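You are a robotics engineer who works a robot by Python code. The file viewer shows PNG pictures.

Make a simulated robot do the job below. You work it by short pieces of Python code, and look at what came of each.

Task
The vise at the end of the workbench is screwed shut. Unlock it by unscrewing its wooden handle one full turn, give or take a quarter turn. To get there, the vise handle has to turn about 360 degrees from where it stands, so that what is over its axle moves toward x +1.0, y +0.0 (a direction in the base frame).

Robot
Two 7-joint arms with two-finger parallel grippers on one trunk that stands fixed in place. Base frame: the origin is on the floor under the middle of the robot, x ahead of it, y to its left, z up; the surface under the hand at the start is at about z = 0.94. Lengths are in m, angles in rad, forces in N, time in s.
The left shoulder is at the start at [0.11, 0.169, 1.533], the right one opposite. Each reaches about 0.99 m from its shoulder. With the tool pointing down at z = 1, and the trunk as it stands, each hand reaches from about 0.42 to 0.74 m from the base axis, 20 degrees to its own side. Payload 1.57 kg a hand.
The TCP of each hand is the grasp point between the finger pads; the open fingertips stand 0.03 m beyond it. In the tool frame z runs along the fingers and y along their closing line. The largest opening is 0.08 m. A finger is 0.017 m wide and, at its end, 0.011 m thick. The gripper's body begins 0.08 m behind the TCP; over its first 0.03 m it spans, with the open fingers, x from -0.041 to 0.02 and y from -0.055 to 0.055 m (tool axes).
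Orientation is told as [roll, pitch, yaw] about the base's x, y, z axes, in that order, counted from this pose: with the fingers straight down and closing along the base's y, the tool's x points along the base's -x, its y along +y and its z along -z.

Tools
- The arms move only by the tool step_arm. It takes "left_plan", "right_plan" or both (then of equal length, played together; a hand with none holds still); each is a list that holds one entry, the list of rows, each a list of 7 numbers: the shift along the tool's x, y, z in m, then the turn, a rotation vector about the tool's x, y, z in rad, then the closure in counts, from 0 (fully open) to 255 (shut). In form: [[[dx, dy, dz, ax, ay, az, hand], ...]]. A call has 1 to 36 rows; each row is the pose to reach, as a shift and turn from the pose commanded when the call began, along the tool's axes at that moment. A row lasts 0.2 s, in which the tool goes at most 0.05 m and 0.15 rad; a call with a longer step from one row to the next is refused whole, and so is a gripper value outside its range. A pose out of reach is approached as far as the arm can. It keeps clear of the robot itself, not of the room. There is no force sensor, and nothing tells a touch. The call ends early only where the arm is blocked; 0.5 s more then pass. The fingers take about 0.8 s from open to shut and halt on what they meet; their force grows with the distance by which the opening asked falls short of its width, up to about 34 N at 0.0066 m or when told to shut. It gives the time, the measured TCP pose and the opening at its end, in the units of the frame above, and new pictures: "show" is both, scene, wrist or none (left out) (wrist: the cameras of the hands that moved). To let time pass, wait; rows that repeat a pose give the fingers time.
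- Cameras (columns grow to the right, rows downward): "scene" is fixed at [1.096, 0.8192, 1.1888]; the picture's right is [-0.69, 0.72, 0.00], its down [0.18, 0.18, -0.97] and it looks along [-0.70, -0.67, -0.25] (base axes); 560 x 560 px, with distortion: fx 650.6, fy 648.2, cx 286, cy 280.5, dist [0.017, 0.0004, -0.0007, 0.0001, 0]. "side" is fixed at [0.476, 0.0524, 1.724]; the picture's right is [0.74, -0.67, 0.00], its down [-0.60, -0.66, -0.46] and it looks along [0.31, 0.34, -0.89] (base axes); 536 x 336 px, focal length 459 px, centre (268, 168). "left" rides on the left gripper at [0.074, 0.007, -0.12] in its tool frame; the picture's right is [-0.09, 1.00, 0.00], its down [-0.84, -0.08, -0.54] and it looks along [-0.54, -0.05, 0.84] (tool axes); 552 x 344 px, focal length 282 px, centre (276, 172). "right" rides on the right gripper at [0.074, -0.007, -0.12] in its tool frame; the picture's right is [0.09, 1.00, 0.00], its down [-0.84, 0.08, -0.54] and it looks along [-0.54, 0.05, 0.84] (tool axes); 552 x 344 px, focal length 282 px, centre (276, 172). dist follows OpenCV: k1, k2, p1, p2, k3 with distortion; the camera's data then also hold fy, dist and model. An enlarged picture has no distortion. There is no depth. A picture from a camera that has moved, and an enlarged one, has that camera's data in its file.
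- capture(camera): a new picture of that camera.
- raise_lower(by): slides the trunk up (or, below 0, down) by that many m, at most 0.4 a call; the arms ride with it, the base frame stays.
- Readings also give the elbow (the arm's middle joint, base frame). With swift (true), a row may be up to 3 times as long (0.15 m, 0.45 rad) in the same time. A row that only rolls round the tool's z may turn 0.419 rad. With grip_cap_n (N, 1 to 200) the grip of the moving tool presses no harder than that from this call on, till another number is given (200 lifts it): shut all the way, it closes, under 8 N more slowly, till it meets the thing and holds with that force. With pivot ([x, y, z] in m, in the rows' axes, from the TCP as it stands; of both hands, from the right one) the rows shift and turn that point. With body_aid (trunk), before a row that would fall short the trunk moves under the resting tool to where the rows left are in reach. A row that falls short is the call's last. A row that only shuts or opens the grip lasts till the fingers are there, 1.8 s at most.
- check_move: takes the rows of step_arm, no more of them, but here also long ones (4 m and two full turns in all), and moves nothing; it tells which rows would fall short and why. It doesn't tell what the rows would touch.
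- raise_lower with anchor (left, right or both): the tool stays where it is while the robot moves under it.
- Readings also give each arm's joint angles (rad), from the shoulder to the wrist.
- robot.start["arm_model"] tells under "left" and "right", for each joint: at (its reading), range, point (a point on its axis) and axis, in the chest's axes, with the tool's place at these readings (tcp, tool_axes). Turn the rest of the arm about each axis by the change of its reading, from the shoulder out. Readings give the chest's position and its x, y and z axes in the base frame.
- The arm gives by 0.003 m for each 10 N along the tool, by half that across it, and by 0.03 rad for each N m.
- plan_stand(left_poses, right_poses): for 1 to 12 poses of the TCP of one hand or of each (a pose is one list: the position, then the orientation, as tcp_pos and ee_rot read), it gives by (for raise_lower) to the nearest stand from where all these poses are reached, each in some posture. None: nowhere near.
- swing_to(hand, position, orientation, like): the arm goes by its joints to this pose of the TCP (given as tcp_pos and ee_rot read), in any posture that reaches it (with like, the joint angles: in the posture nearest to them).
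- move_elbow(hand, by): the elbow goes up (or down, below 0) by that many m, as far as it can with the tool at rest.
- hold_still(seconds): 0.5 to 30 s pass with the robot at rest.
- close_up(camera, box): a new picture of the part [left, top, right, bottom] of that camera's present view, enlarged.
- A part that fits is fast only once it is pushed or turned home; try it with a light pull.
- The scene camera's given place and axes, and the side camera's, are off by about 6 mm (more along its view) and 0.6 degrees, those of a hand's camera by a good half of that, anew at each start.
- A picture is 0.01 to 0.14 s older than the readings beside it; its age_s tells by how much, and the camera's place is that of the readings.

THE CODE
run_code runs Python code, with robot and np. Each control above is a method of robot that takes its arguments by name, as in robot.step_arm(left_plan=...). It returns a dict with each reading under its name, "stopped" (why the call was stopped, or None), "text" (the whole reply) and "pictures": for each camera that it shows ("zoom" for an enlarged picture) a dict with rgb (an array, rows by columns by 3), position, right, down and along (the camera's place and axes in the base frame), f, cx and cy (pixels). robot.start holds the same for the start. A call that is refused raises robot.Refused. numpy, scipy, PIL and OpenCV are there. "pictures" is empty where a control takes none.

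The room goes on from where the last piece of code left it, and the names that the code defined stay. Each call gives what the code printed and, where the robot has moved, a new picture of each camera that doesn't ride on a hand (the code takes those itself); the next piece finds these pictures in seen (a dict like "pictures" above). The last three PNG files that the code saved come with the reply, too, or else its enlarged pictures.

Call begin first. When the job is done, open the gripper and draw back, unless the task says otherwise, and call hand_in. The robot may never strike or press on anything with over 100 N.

Request:
begin()

```text
The code runs in /workdir/runs/start0.
clock: 0.0
left_tcp_pos: [0.4766, 0.5323, 1.062]
left_ee_rot: [-0.002, 0.001, 0.0]
left_grip_width: 0.0801
left_joint angles: [0.042, 0.271, 0.621, 0.243, 0.834, -0.688, -0.691]
left_elbow: [0.3234, 0.4064, 1.2791]
right_tcp_pos: [0.6803, 0.0225, 1.1411]
right_ee_rot: [-0.001, 0.001, 0.001]
right_grip_width: 0.0801
right_joint angles: [0.106, 0.513, -0.293, 0.086, -0.019, -0.628, 0.476]
right_elbow: [0.5035, -0.0701, 1.3874]
trunk travel left (down, up): [-0.847, 0.043]
chest position: [0.0044, 0.0023, 1.4474]
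chest axes: [[1.0, 0.0, -0.0031], [0.0, 1.0, -0.0012], [0.0031, 0.0012, 1.0]]
at 0 s; pictures: scene, side
```

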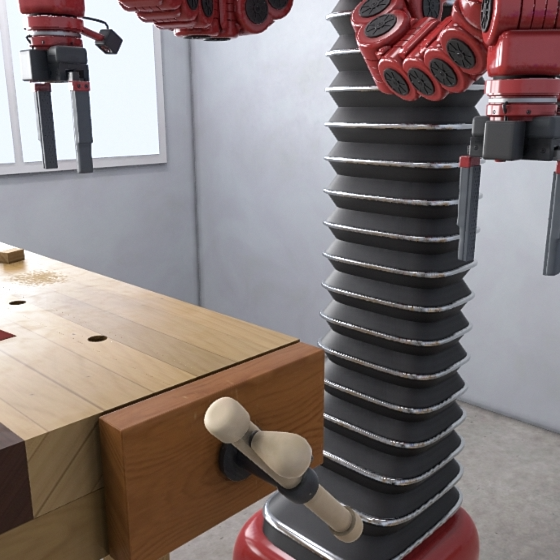

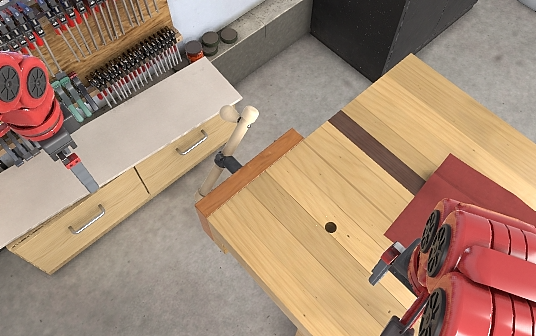

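```python
print(robot.start.keys())
print(robot.start['arm_model'])
from PIL import Image
def save(p,name): Image.fromarray(np.asarray(p['rgb']).astype('uint8')).save(name)
z1=robot.close_up(camera='scene',box=[180,370,380,560])['pictures']['zoom']
z2=robot.close_up(camera='side',box=[170,90,310,220])['pictures']['zoom']
l=robot.capture(camera='left')['pictures']['left']
save(z1,'z1.png');save(z2,'z2.png');save(l,'l.png')
for p in (z1,z2,l): print({k:v for k,v in p.items() if k!='rgb'},p['rgb'].shape)
```

```text
dict_keys(['stopped', 'text', 'clock', 'left_tcp_pos', 'left_ee_rot', 'left_grip_width', 'left_joint angles', 'left_elbow', 'right_tcp_pos', 'right_ee_rot', 'right_grip_width', 'right_joint angles', 'right_elbow', 'trunk travel left (down, up)', 'chest position', 'chest axes', 'pictures', 'arm_model'])
{'left': {'at': [0.04189, 0.26983, 0.62081, 0.24312, 0.83514, -0.68731, -0.69132], 'range': [[-2.46091, 2.46091], [-0.41888, 0.64577], [-0.62832, 0.62832], [-0.29671, 0.64577], [-2.86234, 2.86234], [-0.68068, 0.68068], [-3.00197, 3.00197]], 'point': [[0.1053, 0.1676, 0.0861], [0.1508, 0.1697, -0.1037], [0.2251, 0.2064, -0.1754], [0.3199, 0.4067, -0.1638], [0.3589, 0.439, -0.1364], [0.4678, 0.5289, -0.1658], [0.4681, 0.529, -0.2258]], 'axis': [[-0.0031, -0.0012, 1.0], [0.1255, -2.9974, -0.0031], [1.3738, 0.056, 1.4524], [2.8005, -1.1743, -2.6035], [-0.6775, -0.5611, -0.4756], [1.9113, -2.3123, 0.0055], [-0.0046, -0.0014, 1.0]], 'slides': [False, False, False, False, False, False, False], 'tcp': [0.4688, 0.5292, -0.3808], 'tool_axes': [[-1.0, 0.0005, -0.0046], [0.0005, 1.0, 0.0014], [0.0046, 0.0014, -1.0]]}, 'right': {'at': [0.10577, 0.5126, -0.29374, 0.08622, -0.01885, -0.62884, 0.47647], 'range': [[-2.46091, 2.46091], [-0.41888, 0.64577], [-0.62832, 0.62832], [-0.29671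, 0.64577], [-2.86234, 2.86234], [-0.68068, 0.68068], [-3.00197, 3.00197]], 'point': [[0.1053, -0.1712, 0.0857], [0.1828, -0.1791, -0.0791], [0.2966, -0.1745, -0.0825], [0.4989, -0.0692, -0.0584], [0.5474, -0.0442, -0.0402], [0.6726, 0.0202, -0.0868], [0.6729, 0.0204, -0.1468]], 'axis': [[0.0031, 0.0012, -1.0], [-0.3164, -2.9833, -0.0045], [-0.0593, 0.0093, -1.9991], [1.8522, -3.5446, -0.0715], [0.8436, 0.4345, 0.3155], [1.3736, -2.6671, -0.0001], [0.0048, 0.0025, -1.0]], 'slides': [False, False, False, False, False, False, False], 'tcp': [0.6736, 0.0208, -0.3018], 'tool_axes': [[-1.0, 0.0009, -0.0048], [0.0008, 1.0, 0.0025], [0.0048, 0.0025, -1.0]]}}
{'position': array([1.096 , 0.8192, 1.1888]), 'right': array([-0.6941,  0.7199,  0.    ]), 'down': array([ 0.1823,  0.1758, -0.9674]), 'along': array([-0.6965, -0.6714, -0.2533]), 'f': 1822.5, 'cx': 296.8, 'cy': -237.9, 'age_s': 0.02} (560, 560, 3)
{'position': array([0.476 , 0.0524, 1.724 ]), 'right': array([ 0.7408, -0.6717,  0.    ]), 'down': array([-0.5957, -0.657 , -0.4621]), 'along': array([ 0.3104,  0.3423, -0.8868]), 'f': 1187.5, 'cx': 340.4, 'cy': 201.6, 'age_s': 0.043} (336, 536, 3)
{'position': array([0.4019, 0.5378, 1.1827]), 'right': array([9.180e-02, 9.958e-01, 2.000e-04]), 'down': array([ 0.8374, -0.0773,  0.5411]), 'along': array([ 0.5389, -0.0495, -0.841 ]), 'f': 282.3, 'cx': 276.0, 'cy': 172.0, 'age_s': 0.034} (344, 552, 3)
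at 0 s; pictures: z1.png, z2.png, l.png
```

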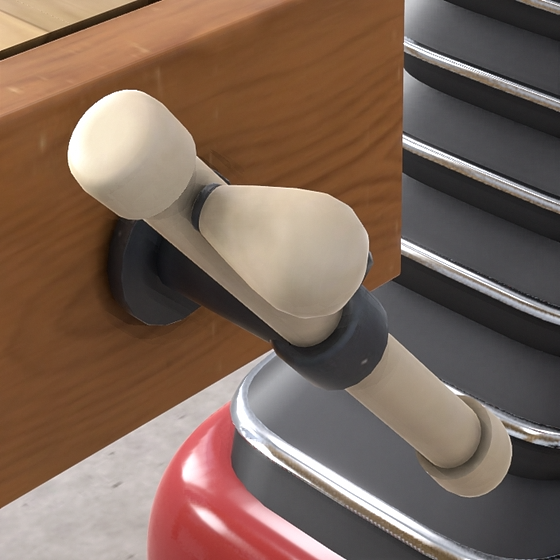

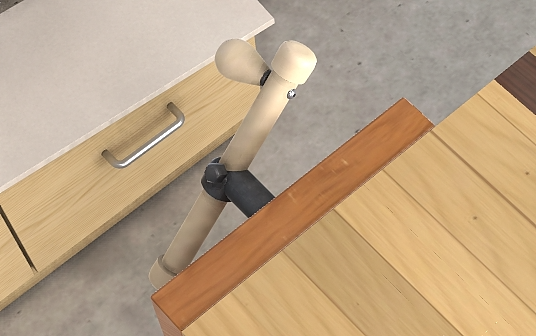

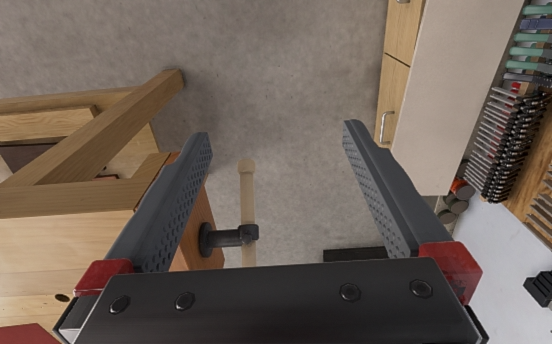

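```python
def ray(p,uv):
    d=p['along']+p['right']*(uv[0]-p['cx'])/p['f']+p['down']*(uv[1]-p['cy'])/p['f']
    return np.array(p['position']),d/np.linalg.norm(d)
def tri(*obs):
    A=np.zeros((3,3));b=np.zeros(3);R=[]
    for p,uv in obs:
        o,d=ray(p,uv);M=np.eye(3)-np.outer(d,d);A+=M;b+=M@o;R.append((o,M))
    x=np.linalg.solve(A,b)
    return x,[round(float(np.linalg.norm(M@(x-o))),4) for o,M in R]
def proj(p,x):
    d=np.array(x)-p['position']
    return np.array([p['cx']+p['f']*(d@p['right'])/(d@p['along']),p['cy']+p['f']*(d@p['down'])/(d@p['along'])])
np.set_printoptions(precision=4,suppress=True)
print('topcap',tri((z1,(132,153)),(z2,(294,62))))
print('knob',tri((z1,(305,252)),(z2,(236,60))))
print('knobbase',tri((z1,(205,208)),(z2,(266,78))))
print('hub',tri((z1,(330,335)),(z2,(226,180)),(l,(248,234))))
print('botcap',tri((z1,(467,448)),(z2,(165,275)),(l,(247,166))))
print('flange',tri((z1,(160,262)),(l,(205,240))))
print(robot.start['text'])
```

```text
topcap (array([0.7981, 0.4651, 0.9564]), [0.0026, 0.0026])
knob (array([0.7749, 0.5097, 0.9339]), [0.0022, 0.0022])
knobbase (array([0.7808, 0.4778, 0.9376]), [0.0012, 0.0012])
hub (array([0.7181, 0.465 , 0.8632]), [0.0034, 0.0034, 0.0005])
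botcap (array([0.6429, 0.4661, 0.783 ]), [0.0015, 0.0024, 0.0015])
flange (array([0.7237, 0.395 , 0.8639]), [0.0, 0.0])
clock: 0.0
left_tcp_pos: [0.4766, 0.5323, 1.062]
left_ee_rot: [-0.002, 0.001, 0.0]
left_grip_width: 0.0801
left_joint angles: [0.042, 0.271, 0.621, 0.243, 0.834, -0.688, -0.691]
left_elbow: [0.3234, 0.4064, 1.2791]
right_tcp_pos: [0.6803, 0.0225, 1.1411]
right_ee_rot: [-0.001, 0.001, 0.001]
right_grip_width: 0.0801
right_joint angles: [0.106, 0.513, -0.293, 0.086, -0.019, -0.628, 0.476]
right_elbow: [0.5035, -0.0701, 1.3874]
trunk travel left (down, up): [-0.847, 0.043]
chest position: [0.0044, 0.0023, 1.4474]
chest axes: [[1.0, 0.0, -0.0031], [0.0, 1.0, -0.0012], [0.0031, 0.0012, 1.0]]
at 0 s; pictures: none, as the robot has not moved
```

```python
from scipy.spatial.transform import Rotation as Rot
R0=np.diag([-1.,1,-1])
def rpy2R(r): return Rot.from_euler('xyz',r).as_matrix()@R0
def R2rpy(R): return Rot.from_matrix(R@R0.T).as_euler('xyz')
def toolR(e,b,sgn=1):
    e=np.radians(e);b=np.radians(b)
    z=np.array([np.cos(b)*np.cos(e),-np.sin(b),-np.cos(b)*np.sin(e)])
    x=np.array([0,1.,0])-z*z[1];x/=np.linalg.norm(x);x*=sgn
    return np.column_stack([x,np.cross(z,x),z])
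C=np.array([0.72,0.512,0.865]);r=0.09
for e in (0,20,40,60):
  for b in (15,25,35,45):
    R=toolR(e,b)
    poses=[list(C+r*np.array([np.sin(t),0,np.cos(t)]))+list(R2rpy(R)) for t in np.arange(12)*np.pi/6]
    poses=[[float(v) for v in p] for p in poses]
    try:
        o=robot.plan_stand(left_poses=poses)
        print(e,b,o['text'][:250].replace('\n',' | '))
    except robot.Refused as ex: print(e,b,'ref',ex)
z3=robot.close_up(camera='left',box=[190,145,290,275])['pictures']['zoom'];save(z3,'z3.png')
z4=robot.close_up(camera='side',box=[195,95,285,185])['pictures']['zoom'];save(z4,'z4.png')
```

```text
0 15 by: -0.6
0 25 by: None
0 35 by: None
0 45 by: None
20 15 by: None
20 25 by: None
20 35 by: None
20 45 by: None
40 15 by: None
40 25 by: None
40 35 by: None
40 45 by: None
60 15 by: None
60 25 by: None
60 35 by: None
60 45 by: None
at 0 s; pictures: scene, side, z3.png, z4.png
```

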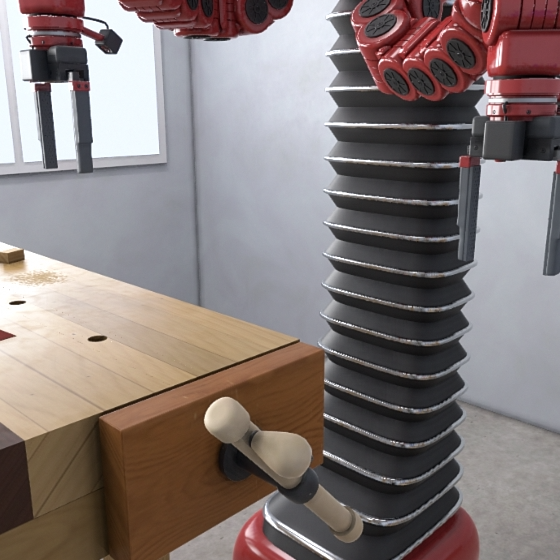

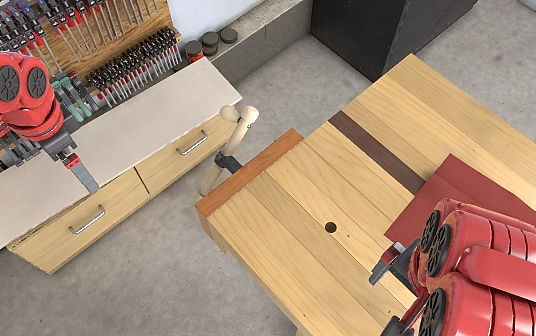

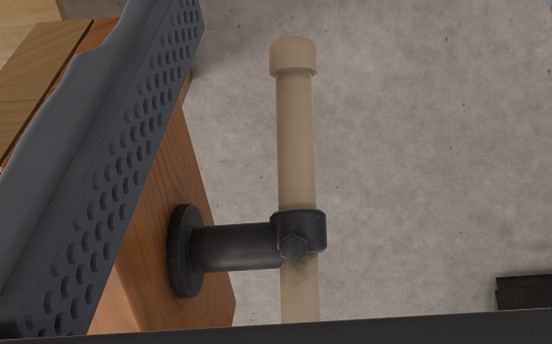

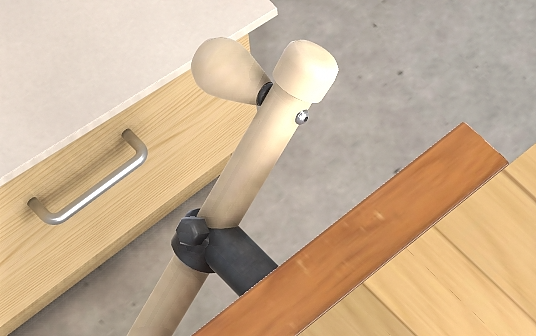

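```python
def P(pos,R): return [float(v) for v in list(pos)+list(R2rpy(R))]
import time
t0=time.time()
for e in (-20,-10,0,10,20,30,45,60):
  row=[]
  for b in (0,5,10,15,20,25):
    R=toolR(e,b)
    poses=[P(C+r*np.array([np.sin(t),0,np.cos(t)]),R) for t in np.arange(12)*np.pi/6]
    o=robot.plan_stand(left_poses=poses)
    row.append(o.get('by'))
  print(e,row,round(time.time()-t0,1))
print(o)
```

```text
-20 [-0.6, -0.7, -0.7, None, None, None] 0.8
-10 [-0.6, -0.6, -0.7, -0.6, None, None] 1.5
0 [-0.5, -0.6, -0.6, -0.6, None, None] 2.3
10 [-0.5, -0.5, -0.6, -0.5, None, None] 3.1
20 [-0.5, -0.5, -0.5, None, None, None] 3.9
30 [-0.5, -0.5, None, None, None, None] 4.7
45 [None, None, None, None, None, None] 5.4
60 [None, None, None, None, None, None] 6.1
{'stopped': None, 'text': 'by: None', 'by': None, 'pictures': {}}
at 0 s; pictures: scene, side
```

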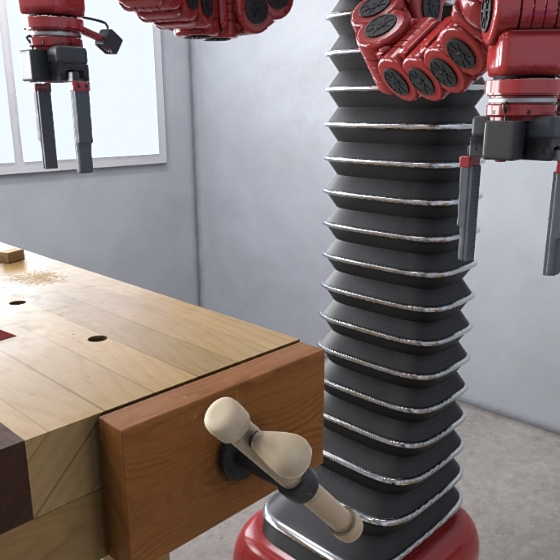

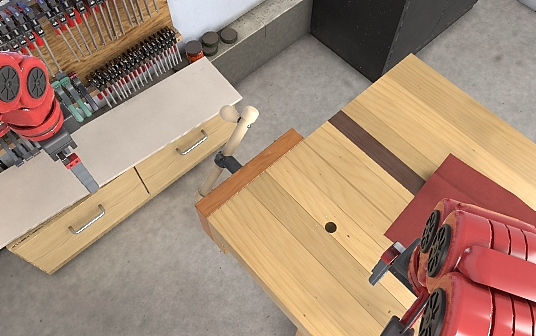

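```python
def onz(p,uv,z):
    o,d=ray(p,uv);return o+d*(z-o[2])/d[2]
S=seen['side']
for uv in [(195,205),(207,218),(318,336),(293,128),(304,139),(412,54),(535,140)]:
    print(uv,onz(S,uv,0.94))
rr=robot.capture(camera='right')['pictures']['right'];save(rr,'r.png')
print({k:v for k,v in rr.items() if k!='rgb'})
```

```text
(195, 205) [0.5988 0.3885 0.94  ]
(207, 218) [0.5992 0.3536 0.94  ]
(318, 336) [0.6046 0.0739 0.94  ]
(293, 128) [0.8488 0.3885 0.94  ]
(304, 139) [0.8472 0.3551 0.94  ]
(412, 54) [1.177  0.3517 0.94  ]
(535, 140) [1.1857 0.0451 0.94  ]
{'position': array([0.6079, 0.0162, 1.2604]), 'right': array([-0.0912,  0.9958,  0.    ]), 'down': array([0.8376, 0.0768, 0.5408]), 'along': array([ 0.5386,  0.0494, -0.8411]), 'f': 282.3, 'cx': 276.0, 'cy': 172.0, 'age_s': 0.042}
at 0 s; pictures: r.png
```

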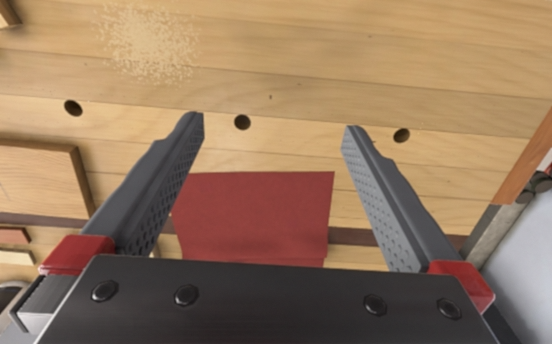

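```python
state={'last':robot.start}
def pose(h,o=None):
    o=o or state['last']
    return np.array(o[h+'_tcp_pos']),rpy2R(o[h+'_ee_rot'])
cmd={h:pose(h) for h in ('left','right')}
def rows_for(h,path,grip):
    p0,Rr=cmd[h];rows=[]
    for i,(p,R) in enumerate(path):
        g=grip[i] if hasattr(grip,'__len__') else grip
        rows.append([float(v) for v in list(Rr.T@(p-p0))+list(Rot.from_matrix(Rr.T@R).as_rotvec())]+[float(g)])
    return rows
def interp(a,b,ds=0.03,da=0.1):
    rv=Rot.from_matrix(a[1].T@b[1]).as_rotvec()
    n=max(1,int(np.ceil(max(np.linalg.norm(b[0]-a[0])/ds,np.linalg.norm(rv)/da))))
    return [(a[0]+(b[0]-a[0])*k/n,a[1]@Rot.from_rotvec(rv*k/n).as_matrix()) for k in range(1,n+1)]
def report(o,h):
    p,R=pose(h,o)
    print('stopped',o['stopped'],'| tcp',p,'rot',np.array(o[h+'_ee_rot']),'grip',o[h+'_grip_width'],'| err',p-cmd[h][0],Rot.from_matrix(R@cmd[h][1].T).as_rotvec())
    print('   q',o[h+'_joint angles'],'elbow',o[h+'_elbow'],'chest z',o['chest position'][2])
def run(h,path,grip,**kw):
    o=robot.step_arm(**{h+'_plan':[rows_for(h,path,grip)]},**kw)
    state['last']=o
    cmd[h]=path[-1]
    report(o,h)
    if o['stopped']:
        print(o['text']);cmd[h]=pose(h,o)
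    return o
def check(h,path,grip=0):
    o=robot.check_move(**{h+'_plan':[rows_for(h,path,grip)]});print(o['text']);return o
def Rz(a): return Rot.from_euler('z',a).as_matrix()
p0,Rr=cmd['right'];sh=np.array([0.11,-0.169,0])
path=interp(cmd['right'],(p0+[0,0,0.08],Rr))
p1=path[-1][0]
for a in np.linspace(0,-np.radians(85),25)[1:]:
    path.append((sh+Rz(a)@(p1-sh),Rz(a)@Rr))
check('right',path)
```

```text
every row is in reach
at 0 s; pictures: scene, side
```

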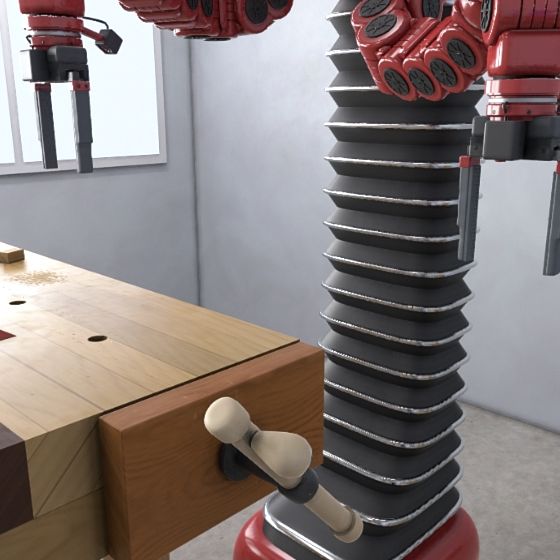

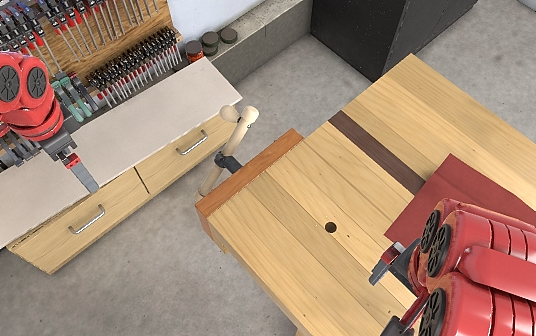

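```python
o=run('right',path[:17],0,show='wrist');save(o['pictures']['right'],'r.png');rest=path[17:]
```

```text
stopped None | tcp [ 0.626  -0.484   1.2208] rot [ 0.002  0.008 -0.865] grip 0.0801 | err [ 0.0005 -0.005  -0.0003] [ 0.0073  0.0023 -0.0006]
   q [0.927, 0.606, -0.248, 0.023, 0.127, -0.627, 0.459] elbow [0.4446, -0.4078, 1.4694] chest z 1.4539
at 4 s; pictures: scene, side, r.png
```

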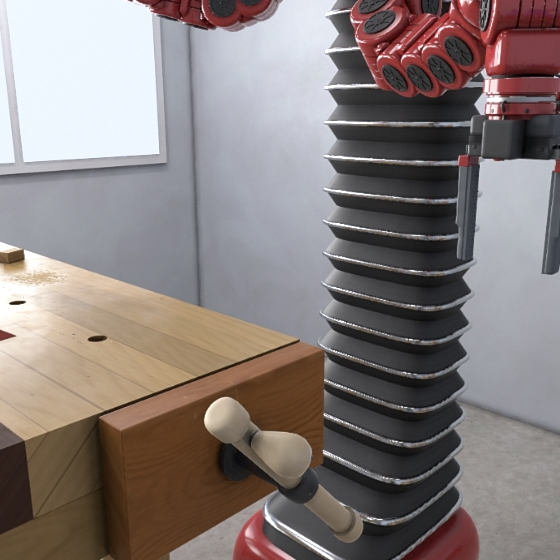

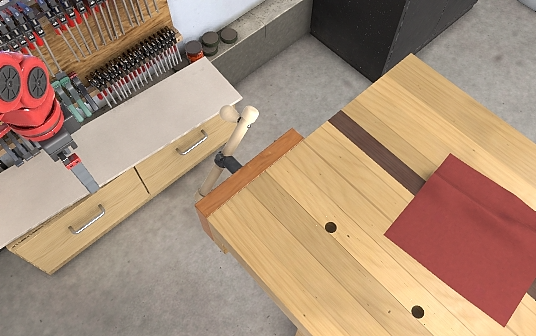

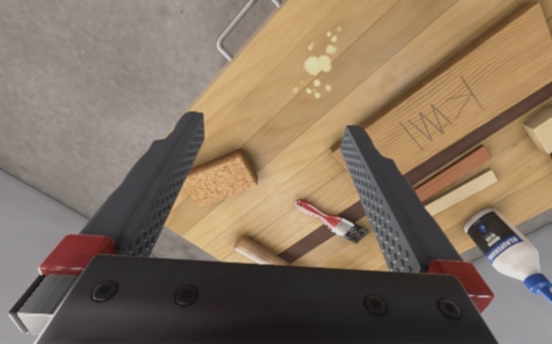

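```python
o=run('right',rest,0,show='wrist');save(o['pictures']['right'],'r.png')
```

```text
stopped None | tcp [ 0.3456 -0.7205  1.2207] rot [-0.005  0.002 -1.485] grip 0.0801 | err [-0.0049 -0.0001 -0.0004] [ 0.0006  0.0041 -0.0025]
   q [1.593, 0.616, -0.281, 0.009, 0.152, -0.614, 0.475] elbow [0.2388, -0.5551, 1.4735] chest z 1.4516
at 8 s; pictures: scene, side, r.png
```

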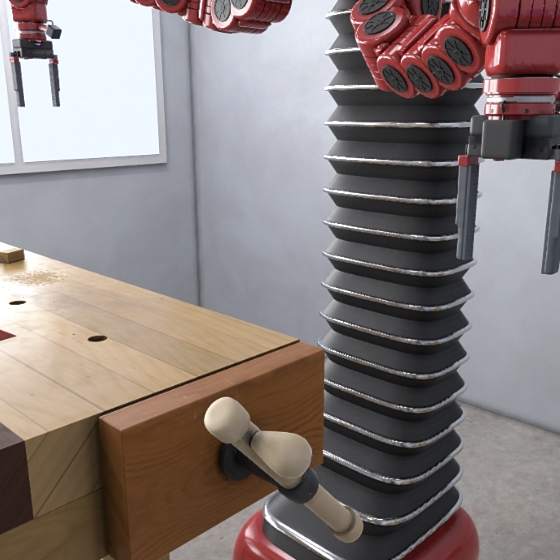

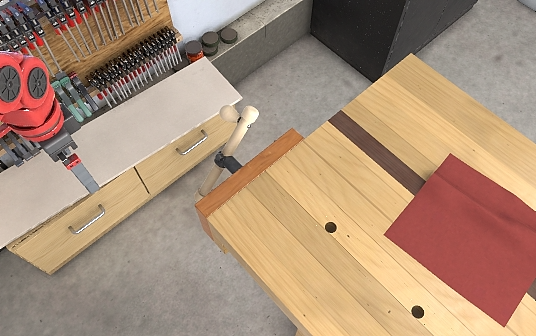

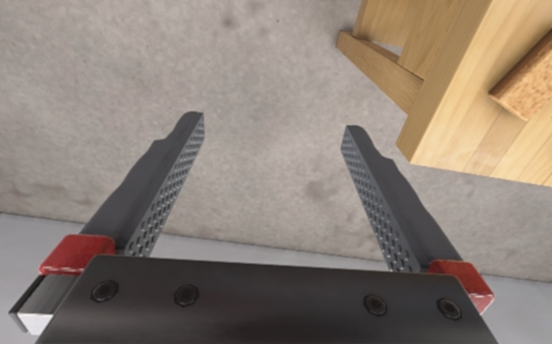

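```python
from scipy.optimize import least_squares
M=robot.start['arm_model']['left']
at=np.array(M['at']);rng=np.array(M['range']);pts=np.array(M['point']);axs=np.array(M['axis'])
def fk(q,chest=np.array([0.0044,0.0023,1.4474])):
    R=np.eye(3);t=np.zeros(3);J=[]
    for i in range(7):
        J.append(R@pts[i]+t+chest)
        Ri=Rot.from_rotvec(axs[i]*(q[i]-at[i])).as_matrix()
        t=R@(pts[i]-Ri@pts[i])+t;R=R@Ri
    return R@np.array(M['tcp'])+t+chest,R@np.array(M['tool_axes']).T,np.array(J)
def ik(p,R,by,q0,w=0.002):
    ch=np.array([0.0044,0.0023,1.4474+by])
    def f(q):
        a,B,_=fk(q,ch)
        return np.r_[a-p,0.2*Rot.from_matrix(B@R.T).as_rotvec(),w*(q-q0)]
    s=least_squares(f,np.clip(q0,rng[:,0]+1e-3,rng[:,1]-1e-3),bounds=(rng[:,0],rng[:,1]))
    return s.x,np.linalg.norm(s.fun[:6]),fk(s.x,ch)[2]
print(fk(at))
rs=np.random.RandomState(0)
R=toolR(0,15)
for by in (-0.45,-0.55,-0.65):
  for nm,dp in (('far',[.09,0,0]),('near',[-.09,0,0])):
    for k in range(5):
        q0=rs.uniform(rng[:,0],rng[:,1])*0.6
        q,e,J=ik(C+dp,R,by,q0,w=0.0005)
        print(by,nm,q.round(2),round(e,4),J[3].round(2))
```

```text
(array([0.4732, 0.5315, 1.0666]), array([[-1.    ,  0.0005,  0.0046],
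       [ 0.0005,  1.    ,  0.0014],
       [-0.0046,  0.0014, -1.    ]]), array([[0.1097, 0.1699, 1.5335],
       [0.1552, 0.172 , 1.3437],
       [0.2295, 0.2087, 1.272 ],
       [0.3243, 0.409 , 1.2836],
       [0.3633, 0.4413, 1.311 ],
       [0.4722, 0.5312, 1.2816],
       [0.4725, 0.5313, 1.2216]]))
-0.45 far [ 0.42  0.42 -0.01  0.07 -1.54  0.16 -0.05] 0.0662 [0.43 0.35 0.88]
-0.45 far [ 0.42  0.42 -0.01  0.07 -1.54  0.16 -0.05] 0.0662 [0.43 0.35 0.88]
-0.45 far [ 0.41  0.42  0.24  0.02  1.85 -0.32  2.9 ] 0.0655 [0.38 0.42 0.89]
-0.45 far [ 0.41  0.42  0.24  0.02  1.85 -0.32  2.89] 0.0655 [0.38 0.42 0.89]
-0.45 far [ 0.42  0.42 -0.01  0.07 -1.54  0.16 -0.05] 0.0662 [0.43 0.35 0.88]
-0.45 near [ 0.96  0.33  0.06  0.28  1.49 -0.44 -2.58] 0.0 [0.26 0.49 0.79]
-0.45 near [ 0.64  0.52  0.02 -0.12 -1.24  0.34 -0.59] 0.0 [0.37 0.42 0.97]
-0.45 near [ 0.29  0.49  0.26 -0.08 -1.32  0.38 -0.45] 0.0 [0.39 0.4  0.95]
-0.45 near [ 0.02  0.04  0.63  0.16 -2.86 -0.35  2.73] 0.0985 [0.25 0.4  0.74]
-0.45 near [ 0.2   0.47  0.33 -0.06 -1.33  0.39 -0.37] 0.0 [0.39 0.39 0.93]
-0.55 far [ 0.41  0.49  0.23  0.01  1.75 -0.32  3.  ] 0.07 [0.37 0.42 0.84]
-0.55 far [-1.18 -0.42  0.63 -0.06 -1.54 -0.21  3.  ] 0.2111 [0.29 0.34 0.67]
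-0.55 far [ 0.42  0.48 -0.01  0.05 -1.67  0.15  0.13] 0.0689 [0.43 0.34 0.83]
-0.55 far [ 0.42  0.48 -0.01  0.05 -1.67  0.15  0.13] 0.0689 [0.43 0.34 0.83]
-0.55 far [ 0.42  0.48 -0.01  0.05 -1.67  0.15  0.13] 0.0689 [0.43 0.34 0.83]
-0.55 near [ 0.68  0.59  0.24 -0.15  1.55 -0.47  2.71] 0.0 [0.27 0.47 0.93]
-0.55 near [ 0.71  0.59  0.22 -0.15  1.56 -0.46  2.71] 0.0 [0.27 0.47 0.93]
-0.55 near [ 0.15  0.42  0.4   0.15 -1.51  0.37  0.4 ] 0.0 [0.39 0.39 0.79]
-0.55 near [-1.39 -0.42  0.63 -0.15  0.93  0.22  0.55] 0.1118 [0.32 0.3  0.67]
-0.55 near [ 0.08  0.47  0.42  0.07 -1.51  0.39  0.17] 0.0 [0.39 0.38 0.83]
-0.65 far [ 0.41  0.53  0.21  0.12  1.23 -0.31 -2.54] 0.0842 [0.37 0.41 0.78]
-0.65 far [ 0.42  0.54  0.21 -0.02  1.75 -0.3   3.  ] 0.0889 [0.37 0.41 0.79]
-0.65 far [ 0.41  0.53 -0.01  0.04 -1.81  0.14  0.3 ] 0.0845 [0.42 0.34 0.78]
-0.65 far [ 0.41  0.53  0.21  0.12  1.23 -0.31 -2.54] 0.0842 [0.37 0.41 0.78]
-0.65 far [ 0.42  0.54  0.21 -0.02  1.75 -0.3   3.  ] 0.0889 [0.37 0.41 0.79]
-0.65 near [ 0.31  0.56  0.24  0.05 -1.78  0.36  0.33] 0.0 [0.38 0.39 0.8 ]
-0.65 near [ 0.35  0.54  0.22  0.09 -1.8   0.36  0.43] 0.0 [0.38 0.4  0.79]
-0.65 near [ 0.64  0.62  0.01 -0.06 -1.6   0.31  0.04] 0.0 [0.35 0.39 0.86]
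-0.65 near [ 0.4   0.61  0.17 -0.04 -1.71  0.33  0.1 ] 0.0 [0.36 0.39 0.85]
-0.65 near [-0.93 -0.42  0.63  0.65  1.63  0.68  3.  ] 0.529 [0.24 0.38 0.57]
at 8 s; pictures: none, as the robot has not moved
```

```python
for e in (-15,0,15):
  for b in (5,10,15,20,30):
    R=toolR(e,b);row=[]
    for x in (0.76,0.78,0.79,0.80,0.81,0.82,0.83,0.84,0.86):
        row.append(robot.plan_stand(left_poses=[P([x,0.515,0.865],R)]).get('by'))
    print(e,b,row)
```

```text
-15 5 [-0.5, -0.6, -0.6, -0.6, -0.7, -0.7, -0.7, -0.7, None]
-15 10 [-0.6, -0.6, -0.7, -0.7, -0.7, -0.7, -0.6, None, None]
-15 15 [-0.6, -0.7, -0.7, -0.7, -0.6, None, None, None, None]
-15 20 [-0.7, -0.6, None, None, None, None, None, None, None]
-15 30 [None, None, None, None, None, None, None, None, None]
0 5 [-0.5, -0.5, -0.5, -0.6, -0.6, -0.6, -0.6, -0.6, None]
0 10 [-0.5, -0.5, -0.6, -0.6, -0.6, -0.6, -0.6, None, None]
0 15 [-0.5, -0.6, -0.6, -0.6, -0.6, None, None, None, None]
0 20 [-0.6, -0.6, -0.5, None, None, None, None, None, None]
0 30 [None, None, None, None, None, None, None, None, None]
15 5 [-0.4, -0.5, -0.5, -0.5, -0.6, -0.6, -0.6, -0.5, None]
15 10 [-0.5, -0.5, -0.5, -0.6, -0.6, -0.5, -0.5, None, None]
15 15 [-0.5, -0.6, -0.6, -0.5, -0.5, None, None, None, None]
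15 20 [-0.6, -0.5, None, None, None, None, None, None, None]
15 30 [None, None, None, None, None, None, None, None, None]
at 8 s; pictures: scene, side
```

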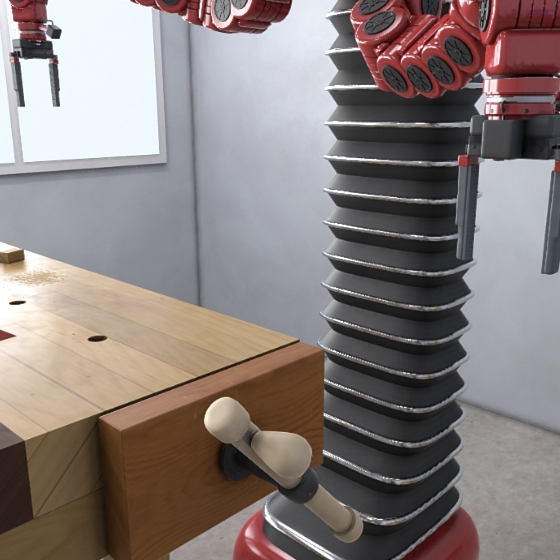

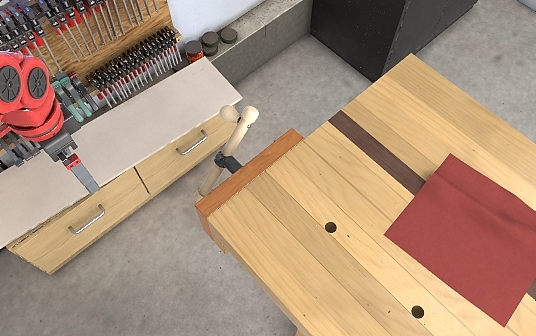

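```python
print('cabinet foot',onz(l,(378,130),0.0),onz(l,(386,20),0.0))
Rw=toolR(0,13)
pp=np.array([0.60,0.60,0.90+0.56])
print(robot.plan_stand(left_poses=[P(pp,Rw)])['text'])
o=robot.swing_to(hand='left',position=[float(v) for v in pp],orientation=[float(v) for v in R2rpy(Rw)],like=[0.6,0.5,0.1,0.0,-1.5,0.4,0.1])
state['last']=o;cmd['left']=(pp,Rw);report(o,'left');print(o['text'])
```

```text
cabinet foot [0.9763 0.9508 0.    ] [0.5312 0.9349 0.    ]
by: 0.0
stopped None | tcp [0.6    0.6001 1.459 ] rot [ 1.574  0.004 -1.796] grip 0.0801 | err [ 0.      0.0001 -0.001 ] [ 0.0032 -0.004   0.0017]
   q [0.433, 0.469, 0.531, 0.136, -1.379, 0.545, 0.457] elbow [0.2811, 0.4964, 1.3758] chest z 1.4495
clock: 13.6
left_tcp_pos: [0.6, 0.6001, 1.459]
left_ee_rot: [1.574, 0.004, -1.796]
left_grip_width: 0.0801
left_joint angles: [0.433, 0.469, 0.531, 0.136, -1.379, 0.545, 0.457]
left_elbow: [0.2811, 0.4964, 1.3758]
right_tcp_pos: [0.3455, -0.72, 1.2208]
right_ee_rot: [-0.005, 0.004, -1.485]
right_grip_width: 0.0801
right_joint angles: [1.592, 0.618, -0.279, 0.009, 0.152, -0.616, 0.475]
right_elbow: [0.2388, -0.5551, 1.4735]
trunk travel left (down, up): [-0.852, 0.038]
chest position: [0.0035, 0.0003, 1.4495]
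chest axes: [[1.0, 0.0, -0.002], [0.0, 1.0, 0.0003], [0.002, -0.0003, 1.0]]
at 14 s; pictures: scene, side
```

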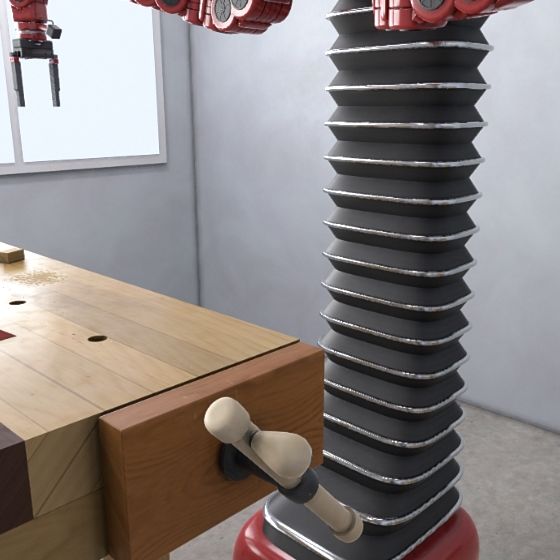

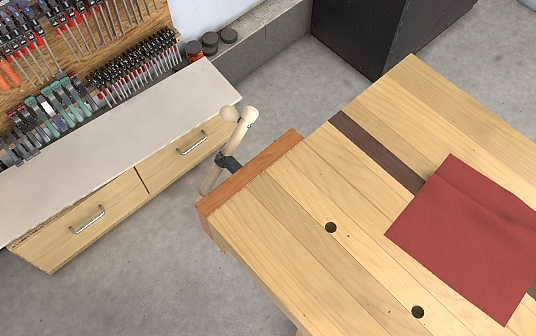

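```python
def lower(by):
    o=robot.raise_lower(by=by);state['last']=o
    for h in cmd: cmd[h]=pose(h,o)
    report(o,'left');print('right',o['right_tcp_pos'])
    return o
o=lower(-0.38)
views=[]
def shot(name='l.png'):
    p=robot.capture(camera='left')['pictures']['left'];views.append(p);save(p,name);print('view',len(views)-1,p['position']);return p
shot();
```

```text
stopped None | tcp [0.5999 0.5995 1.0796] rot [ 1.574  0.002 -1.796] grip 0.0801 | err [0. 0. 0.] [0. 0. 0.]
   q [0.449, 0.461, 0.522, 0.141, -1.36, 0.541, 0.463] elbow [0.2835, 0.4951, 0.9933] chest z 1.0741
right [0.3449, -0.7201, 0.8404]
view 0 [0.4987 0.699  1.0877]
at 19 s; pictures: scene, side, l.png
```

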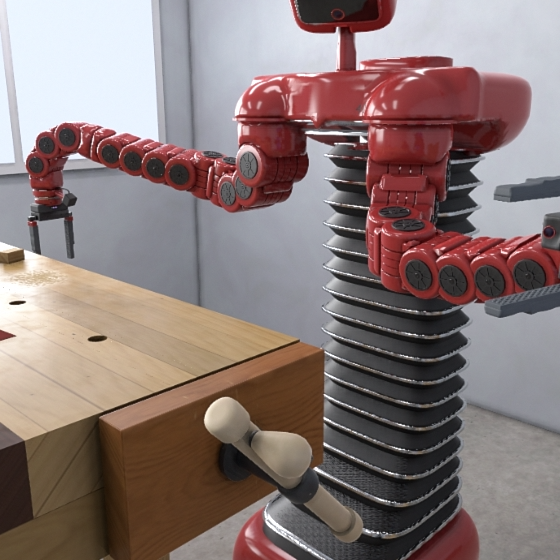

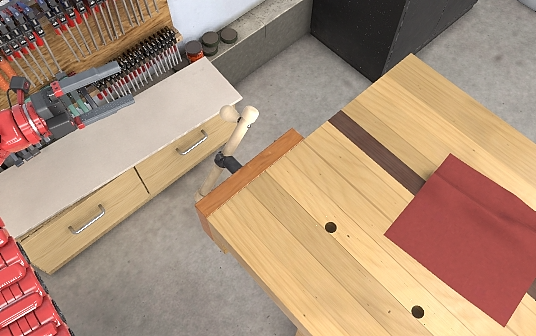

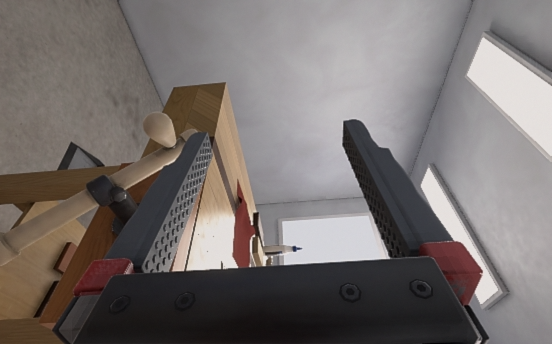

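```python
def zoom(cam,x,half,name):
    base=robot.capture(camera=cam)['pictures'][cam]
    u=proj(base,x);H,W=base['rgb'].shape[:2]
    hw=half*W/max(W,H);hh=half*H/max(W,H)
    cx=min(max(u[0],hw),W-hw);cy=min(max(u[1],hh),H-hh)
    p=robot.close_up(camera=cam,box=[int(cx-hw),int(cy-hh),int(cx+hw),int(cy+hh)])['pictures']['zoom'];save(p,name);return p
v0=zoom('left',[0.75,0.48,0.9],110,'v0.png')
o=lower(-0.19)
shot();
v1=zoom('left',[0.73,0.48,0.88],130,'v1.png')
```

```text
stopped None | tcp [0.5986 0.5999 0.8905] rot [ 1.574  0.004 -1.797] grip 0.0801 | err [0. 0. 0.] [0. 0. 0.]
   q [0.456, 0.461, 0.518, 0.143, -1.36, 0.539, 0.471] elbow [0.2826, 0.4974, 0.8063] chest z 0.8836
right [0.3453, -0.7206, 0.6512]
view 1 [0.4991 0.6981 0.8989]
at 22 s; pictures: scene, side, v0.png, l.png, v1.png
```

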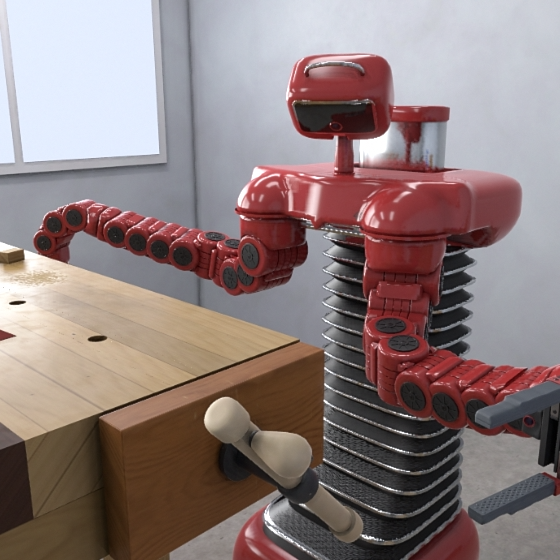

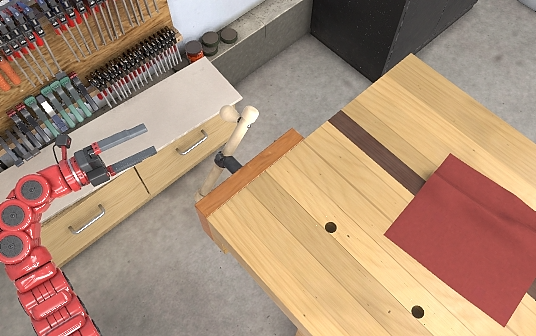

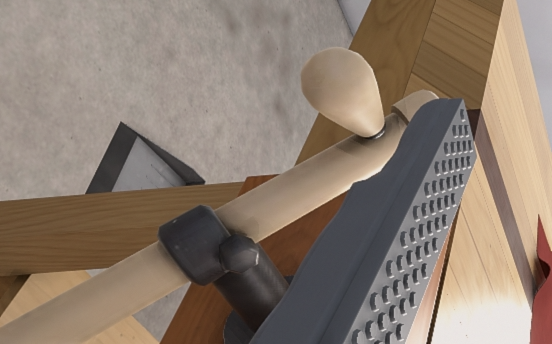

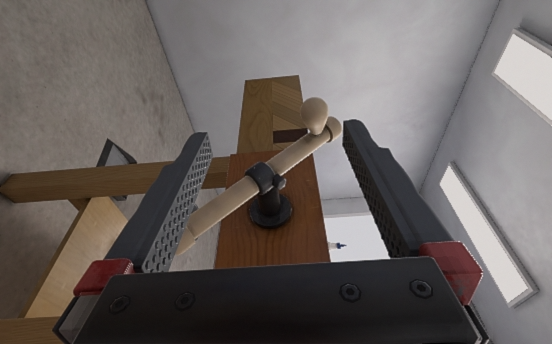

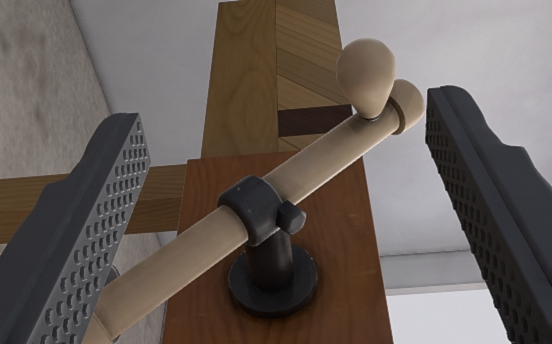

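```python
def go(p,R=None,grip=0,ds=0.03,hold=1,**kw):
    R=cmd['left'][1] if R is None else R
    path=interp(cmd['left'],(np.array(p,float),R),ds=ds)
    path+= [path[-1]]*hold
    return run('left',path,grip,**kw)
tgt=(np.array([0.72,0.59,0.88]),Rw)
c=check('left',interp(cmd['left'],tgt))
if 'every row' in c['text']:
    go(*tgt);shot();v2=zoom('left',[0.735,0.48,0.88],190,'v2.png')
```

```text
every row is in reach
stopped None | tcp [0.7204 0.5883 0.8782] rot [ 1.565 -0.005 -1.797] grip 0.0801 | err [ 0.0004 -0.0017 -0.0018] [-0.0036  0.0068  0.0007]
   q [0.571, 0.532, 0.276, 0.058, -1.641, 0.454, 0.262] elbow [0.3606, 0.4948, 0.837] chest z 0.8836
view 2 [0.6203 0.688  0.8846]
at 24 s; pictures: scene, side, l.png, v2.png
```

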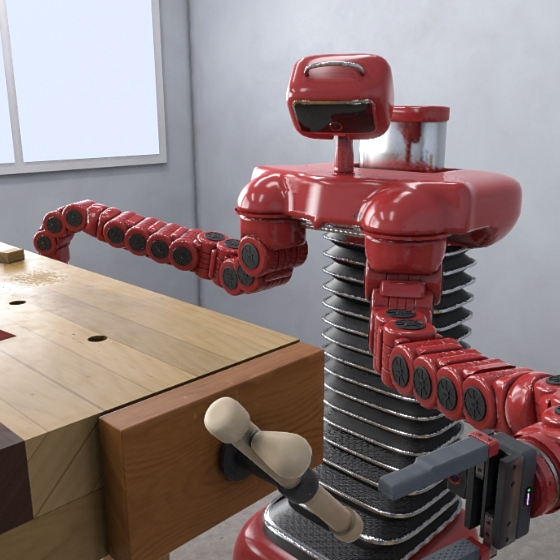

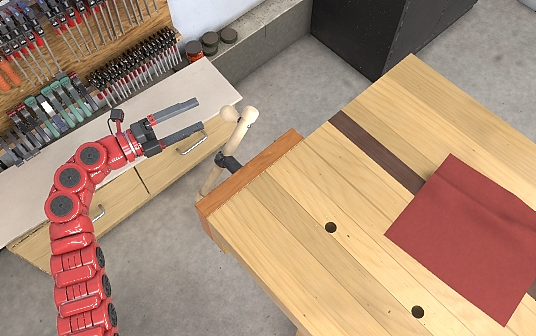

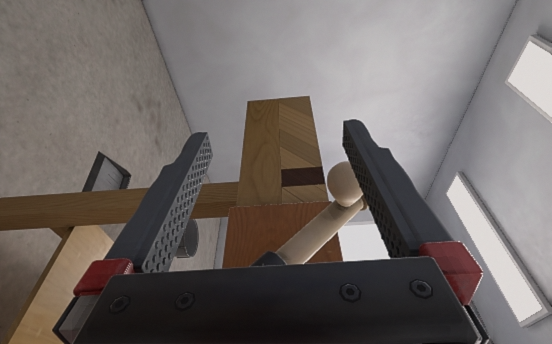

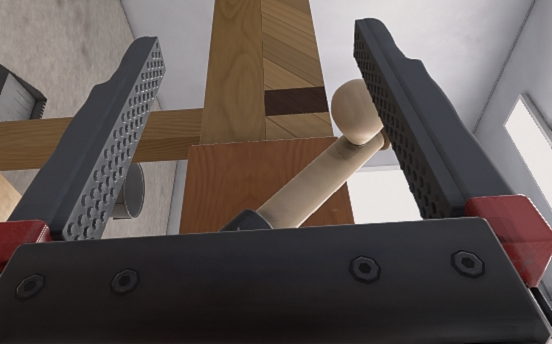

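```python
go([0.64,0.585,0.87],toolR(0,30));robot.hold_still(seconds=0.5)
v3=zoom('left',[0.73,0.475,0.875],150,'v3.png')
go([0.62,0.56,0.94],toolR(15,20));robot.hold_still(seconds=0.5)
v4=zoom('left',[0.73,0.475,0.875],130,'v4.png')
for v in (v0,v1,v2,v3,v4): print({k:w for k,w in v.items() if k!='rgb'})
```

```text
stopped None | tcp [0.6592 0.5858 0.8687] rot [ 1.562 -0.008 -2.027] grip 0.0801 | err [ 0.0192  0.0008 -0.0013] [-0.0029  0.0115  0.0674]
   q [1.079, 0.595, 0.007, -0.051, -1.581, 0.517, 0.019] elbow [0.3069, 0.5461, 0.8702] chest z 0.8814
stopped None | tcp [0.6386 0.5603 0.9386] rot [ 1.312 -0.094 -1.837] grip 0.0801 | err [ 0.0186  0.0003 -0.0014] [-0.0015  0.0131  0.0708]
   q [1.7, 0.66, -0.41, 0.037, -1.698, 0.417, 0.649] elbow [0.2547, 0.5207, 0.9385] chest z 0.8804
{'position': array([0.4987, 0.699 , 1.0877]), 'right': array([-0.0231, -0.0914,  0.9956]), 'down': array([-0.715 , -0.6944, -0.0803]), 'along': array([ 0.6986, -0.7138, -0.0493]), 'f': 708.4, 'cx': 634.8, 'cy': 198.3, 'age_s': 0.022}
{'position': array([0.4991, 0.6981, 0.8989]), 'right': array([-0.0218, -0.0908,  0.9956]), 'down': array([-0.7168, -0.6928, -0.079 ]), 'along': array([ 0.6969, -0.7154, -0.0499]), 'f': 599.4, 'cx': 284.5, 'cy': 197.5, 'age_s': 0.019}
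{'position': array([0.6203, 0.688 , 0.8846]), 'right': array([-0.0163, -0.0836,  0.9964]), 'down': array([-0.7158, -0.6948, -0.07  ]), 'along': array([ 0.6981, -0.7143, -0.0485]), 'f': 409.8, 'cx': 257.1, 'cy': 94.3, 'age_s': 0.02}
{'position': array([0.5831, 0.7046, 0.8756]), 'right': array([-0.0315, -0.0822,  0.9962]), 'down': array([-0.8564, -0.5116, -0.0692]), 'along': array([ 0.5153, -0.8553, -0.0543]), 'f': 519.4, 'cx': 250.2, 'cy': 189.5, 'age_s': 0.024}
{'position': array([0.5487, 0.6643, 0.9677]), 'right': array([ 0.244 , -0.0661,  0.9675]), 'down': array([-0.7436, -0.6532,  0.1429]), 'along': array([ 0.6226, -0.7544, -0.2085]), 'f': 599.4, 'cx': 348.2, 'cy': 227.2, 'age_s': 0.021}
at 29 s; pictures: scene, side, v3.png, v4.png
```

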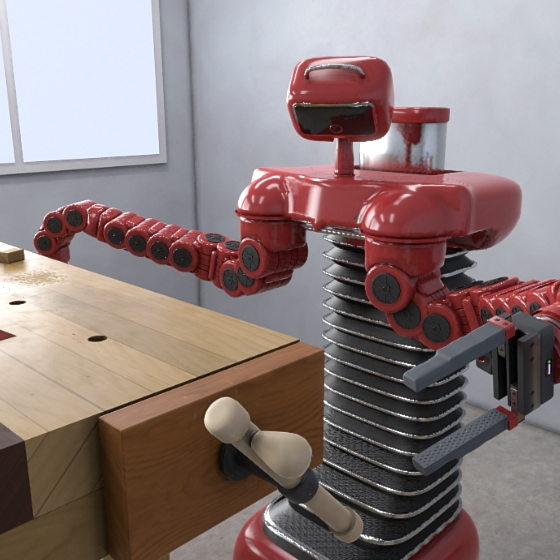

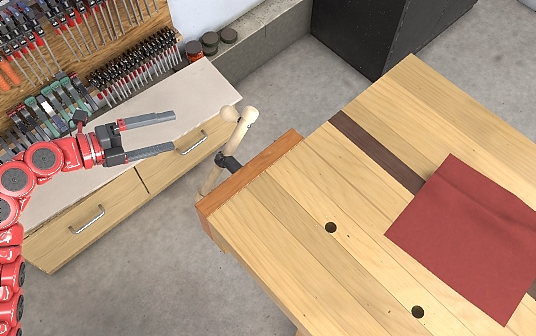

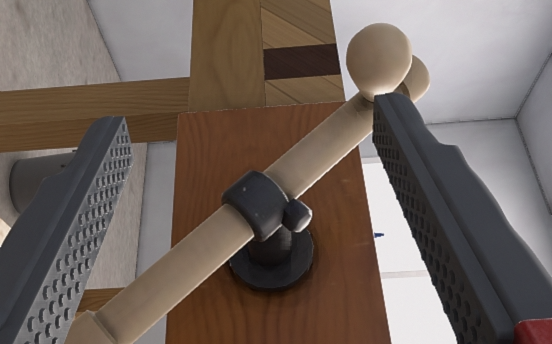

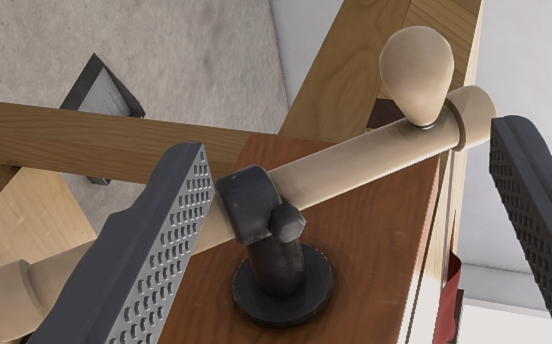

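```python
print(state['last']['text'])
o=robot.hold_still(seconds=0.5);state['last']=o;cmd['left']=pose('left',o)
K=tri((v0,(338,84)),(v1,(365,68)),(v3,(379,56)),(v4,(417,63)),(v2,(359,108)));print('knob',K)
Hb=tri((v0,(200,245)),(v1,(253,211)),(v3,(258,206)),(v4,(250,204)));print('hub',Hb)
Fl=tri((v1,(273,279)),(v3,(271,252)),(v4,(283,283)));print('flange',Fl)
Kb=tri((v0,(372,128)),(v1,(368,113)),(v4,(423,120)));print('knobbase',Kb)
print('jaw corners top far',tri((v1,(364,151)),(v2,(335,138)),(v3,(355,101))),'bottom far',tri((v1,(188,159)),(v2,(191,145)),(v3,(178,113))))
def up(p,box,s,name):
    im=Image.fromarray(p['rgb']).crop(box);im=im.resize((im.width*s,im.height*s),Image.LANCZOS);im.save(name)
up(v3,(200,0,450,300),3,'a.png');up(v4,(200,10,510,340),3,'b.png');up(v1,(200,20,440,330),3,'c.png')
```

```text
clock: 28.8
left_tcp_pos: [0.6386, 0.5603, 0.9386]
left_ee_rot: [1.312, -0.094, -1.837]
left_grip_width: 0.0801
left_joint angles: [1.7, 0.66, -0.41, 0.037, -1.698, 0.417, 0.649]
left_elbow: [0.2547, 0.5207, 0.9385]
right_tcp_pos: [0.345, -0.7197, 0.6498]
right_ee_rot: [-0.005, 0.004, -1.485]
right_grip_width: 0.0801
right_joint angles: [1.588, 0.611, -0.278, 0.019, 0.141, -0.623, 0.475]
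right_elbow: [0.2396, -0.5554, 0.8983]
left joints allow a turn about the tool's z of: [3.84, -2.269]
trunk travel left (down, up): [-0.282, 0.608]
chest position: [0.0006, -0.0001, 0.8804]
chest axes: [[1.0, 0.0002, -0.0018], [-0.0002, 1.0, 0.0002], [0.0018, -0.0002, 1.0]]
knob (array([0.7797, 0.5063, 0.9319]), [0.0009, 0.0007, 0.002, 0.0012, 0.0009])
hub (array([0.7192, 0.4639, 0.8648]), [0.0018, 0.0006, 0.0016, 0.0009])
flange (array([0.7203, 0.3999, 0.869 ]), [0.0005, 0.0013, 0.0009])
knobbase (array([0.7868, 0.4705, 0.9345]), [0.0019, 0.0007, 0.0017])
jaw corners top far (array([0.8634, 0.3705, 0.9407]), [0.0011, 0.0036, 0.0027]) bottom far (array([0.854 , 0.3853, 0.8006]), [0.0009, 0.0015, 0.0023])
at 30 s; pictures: scene, side, a.png, b.png, c.png
```

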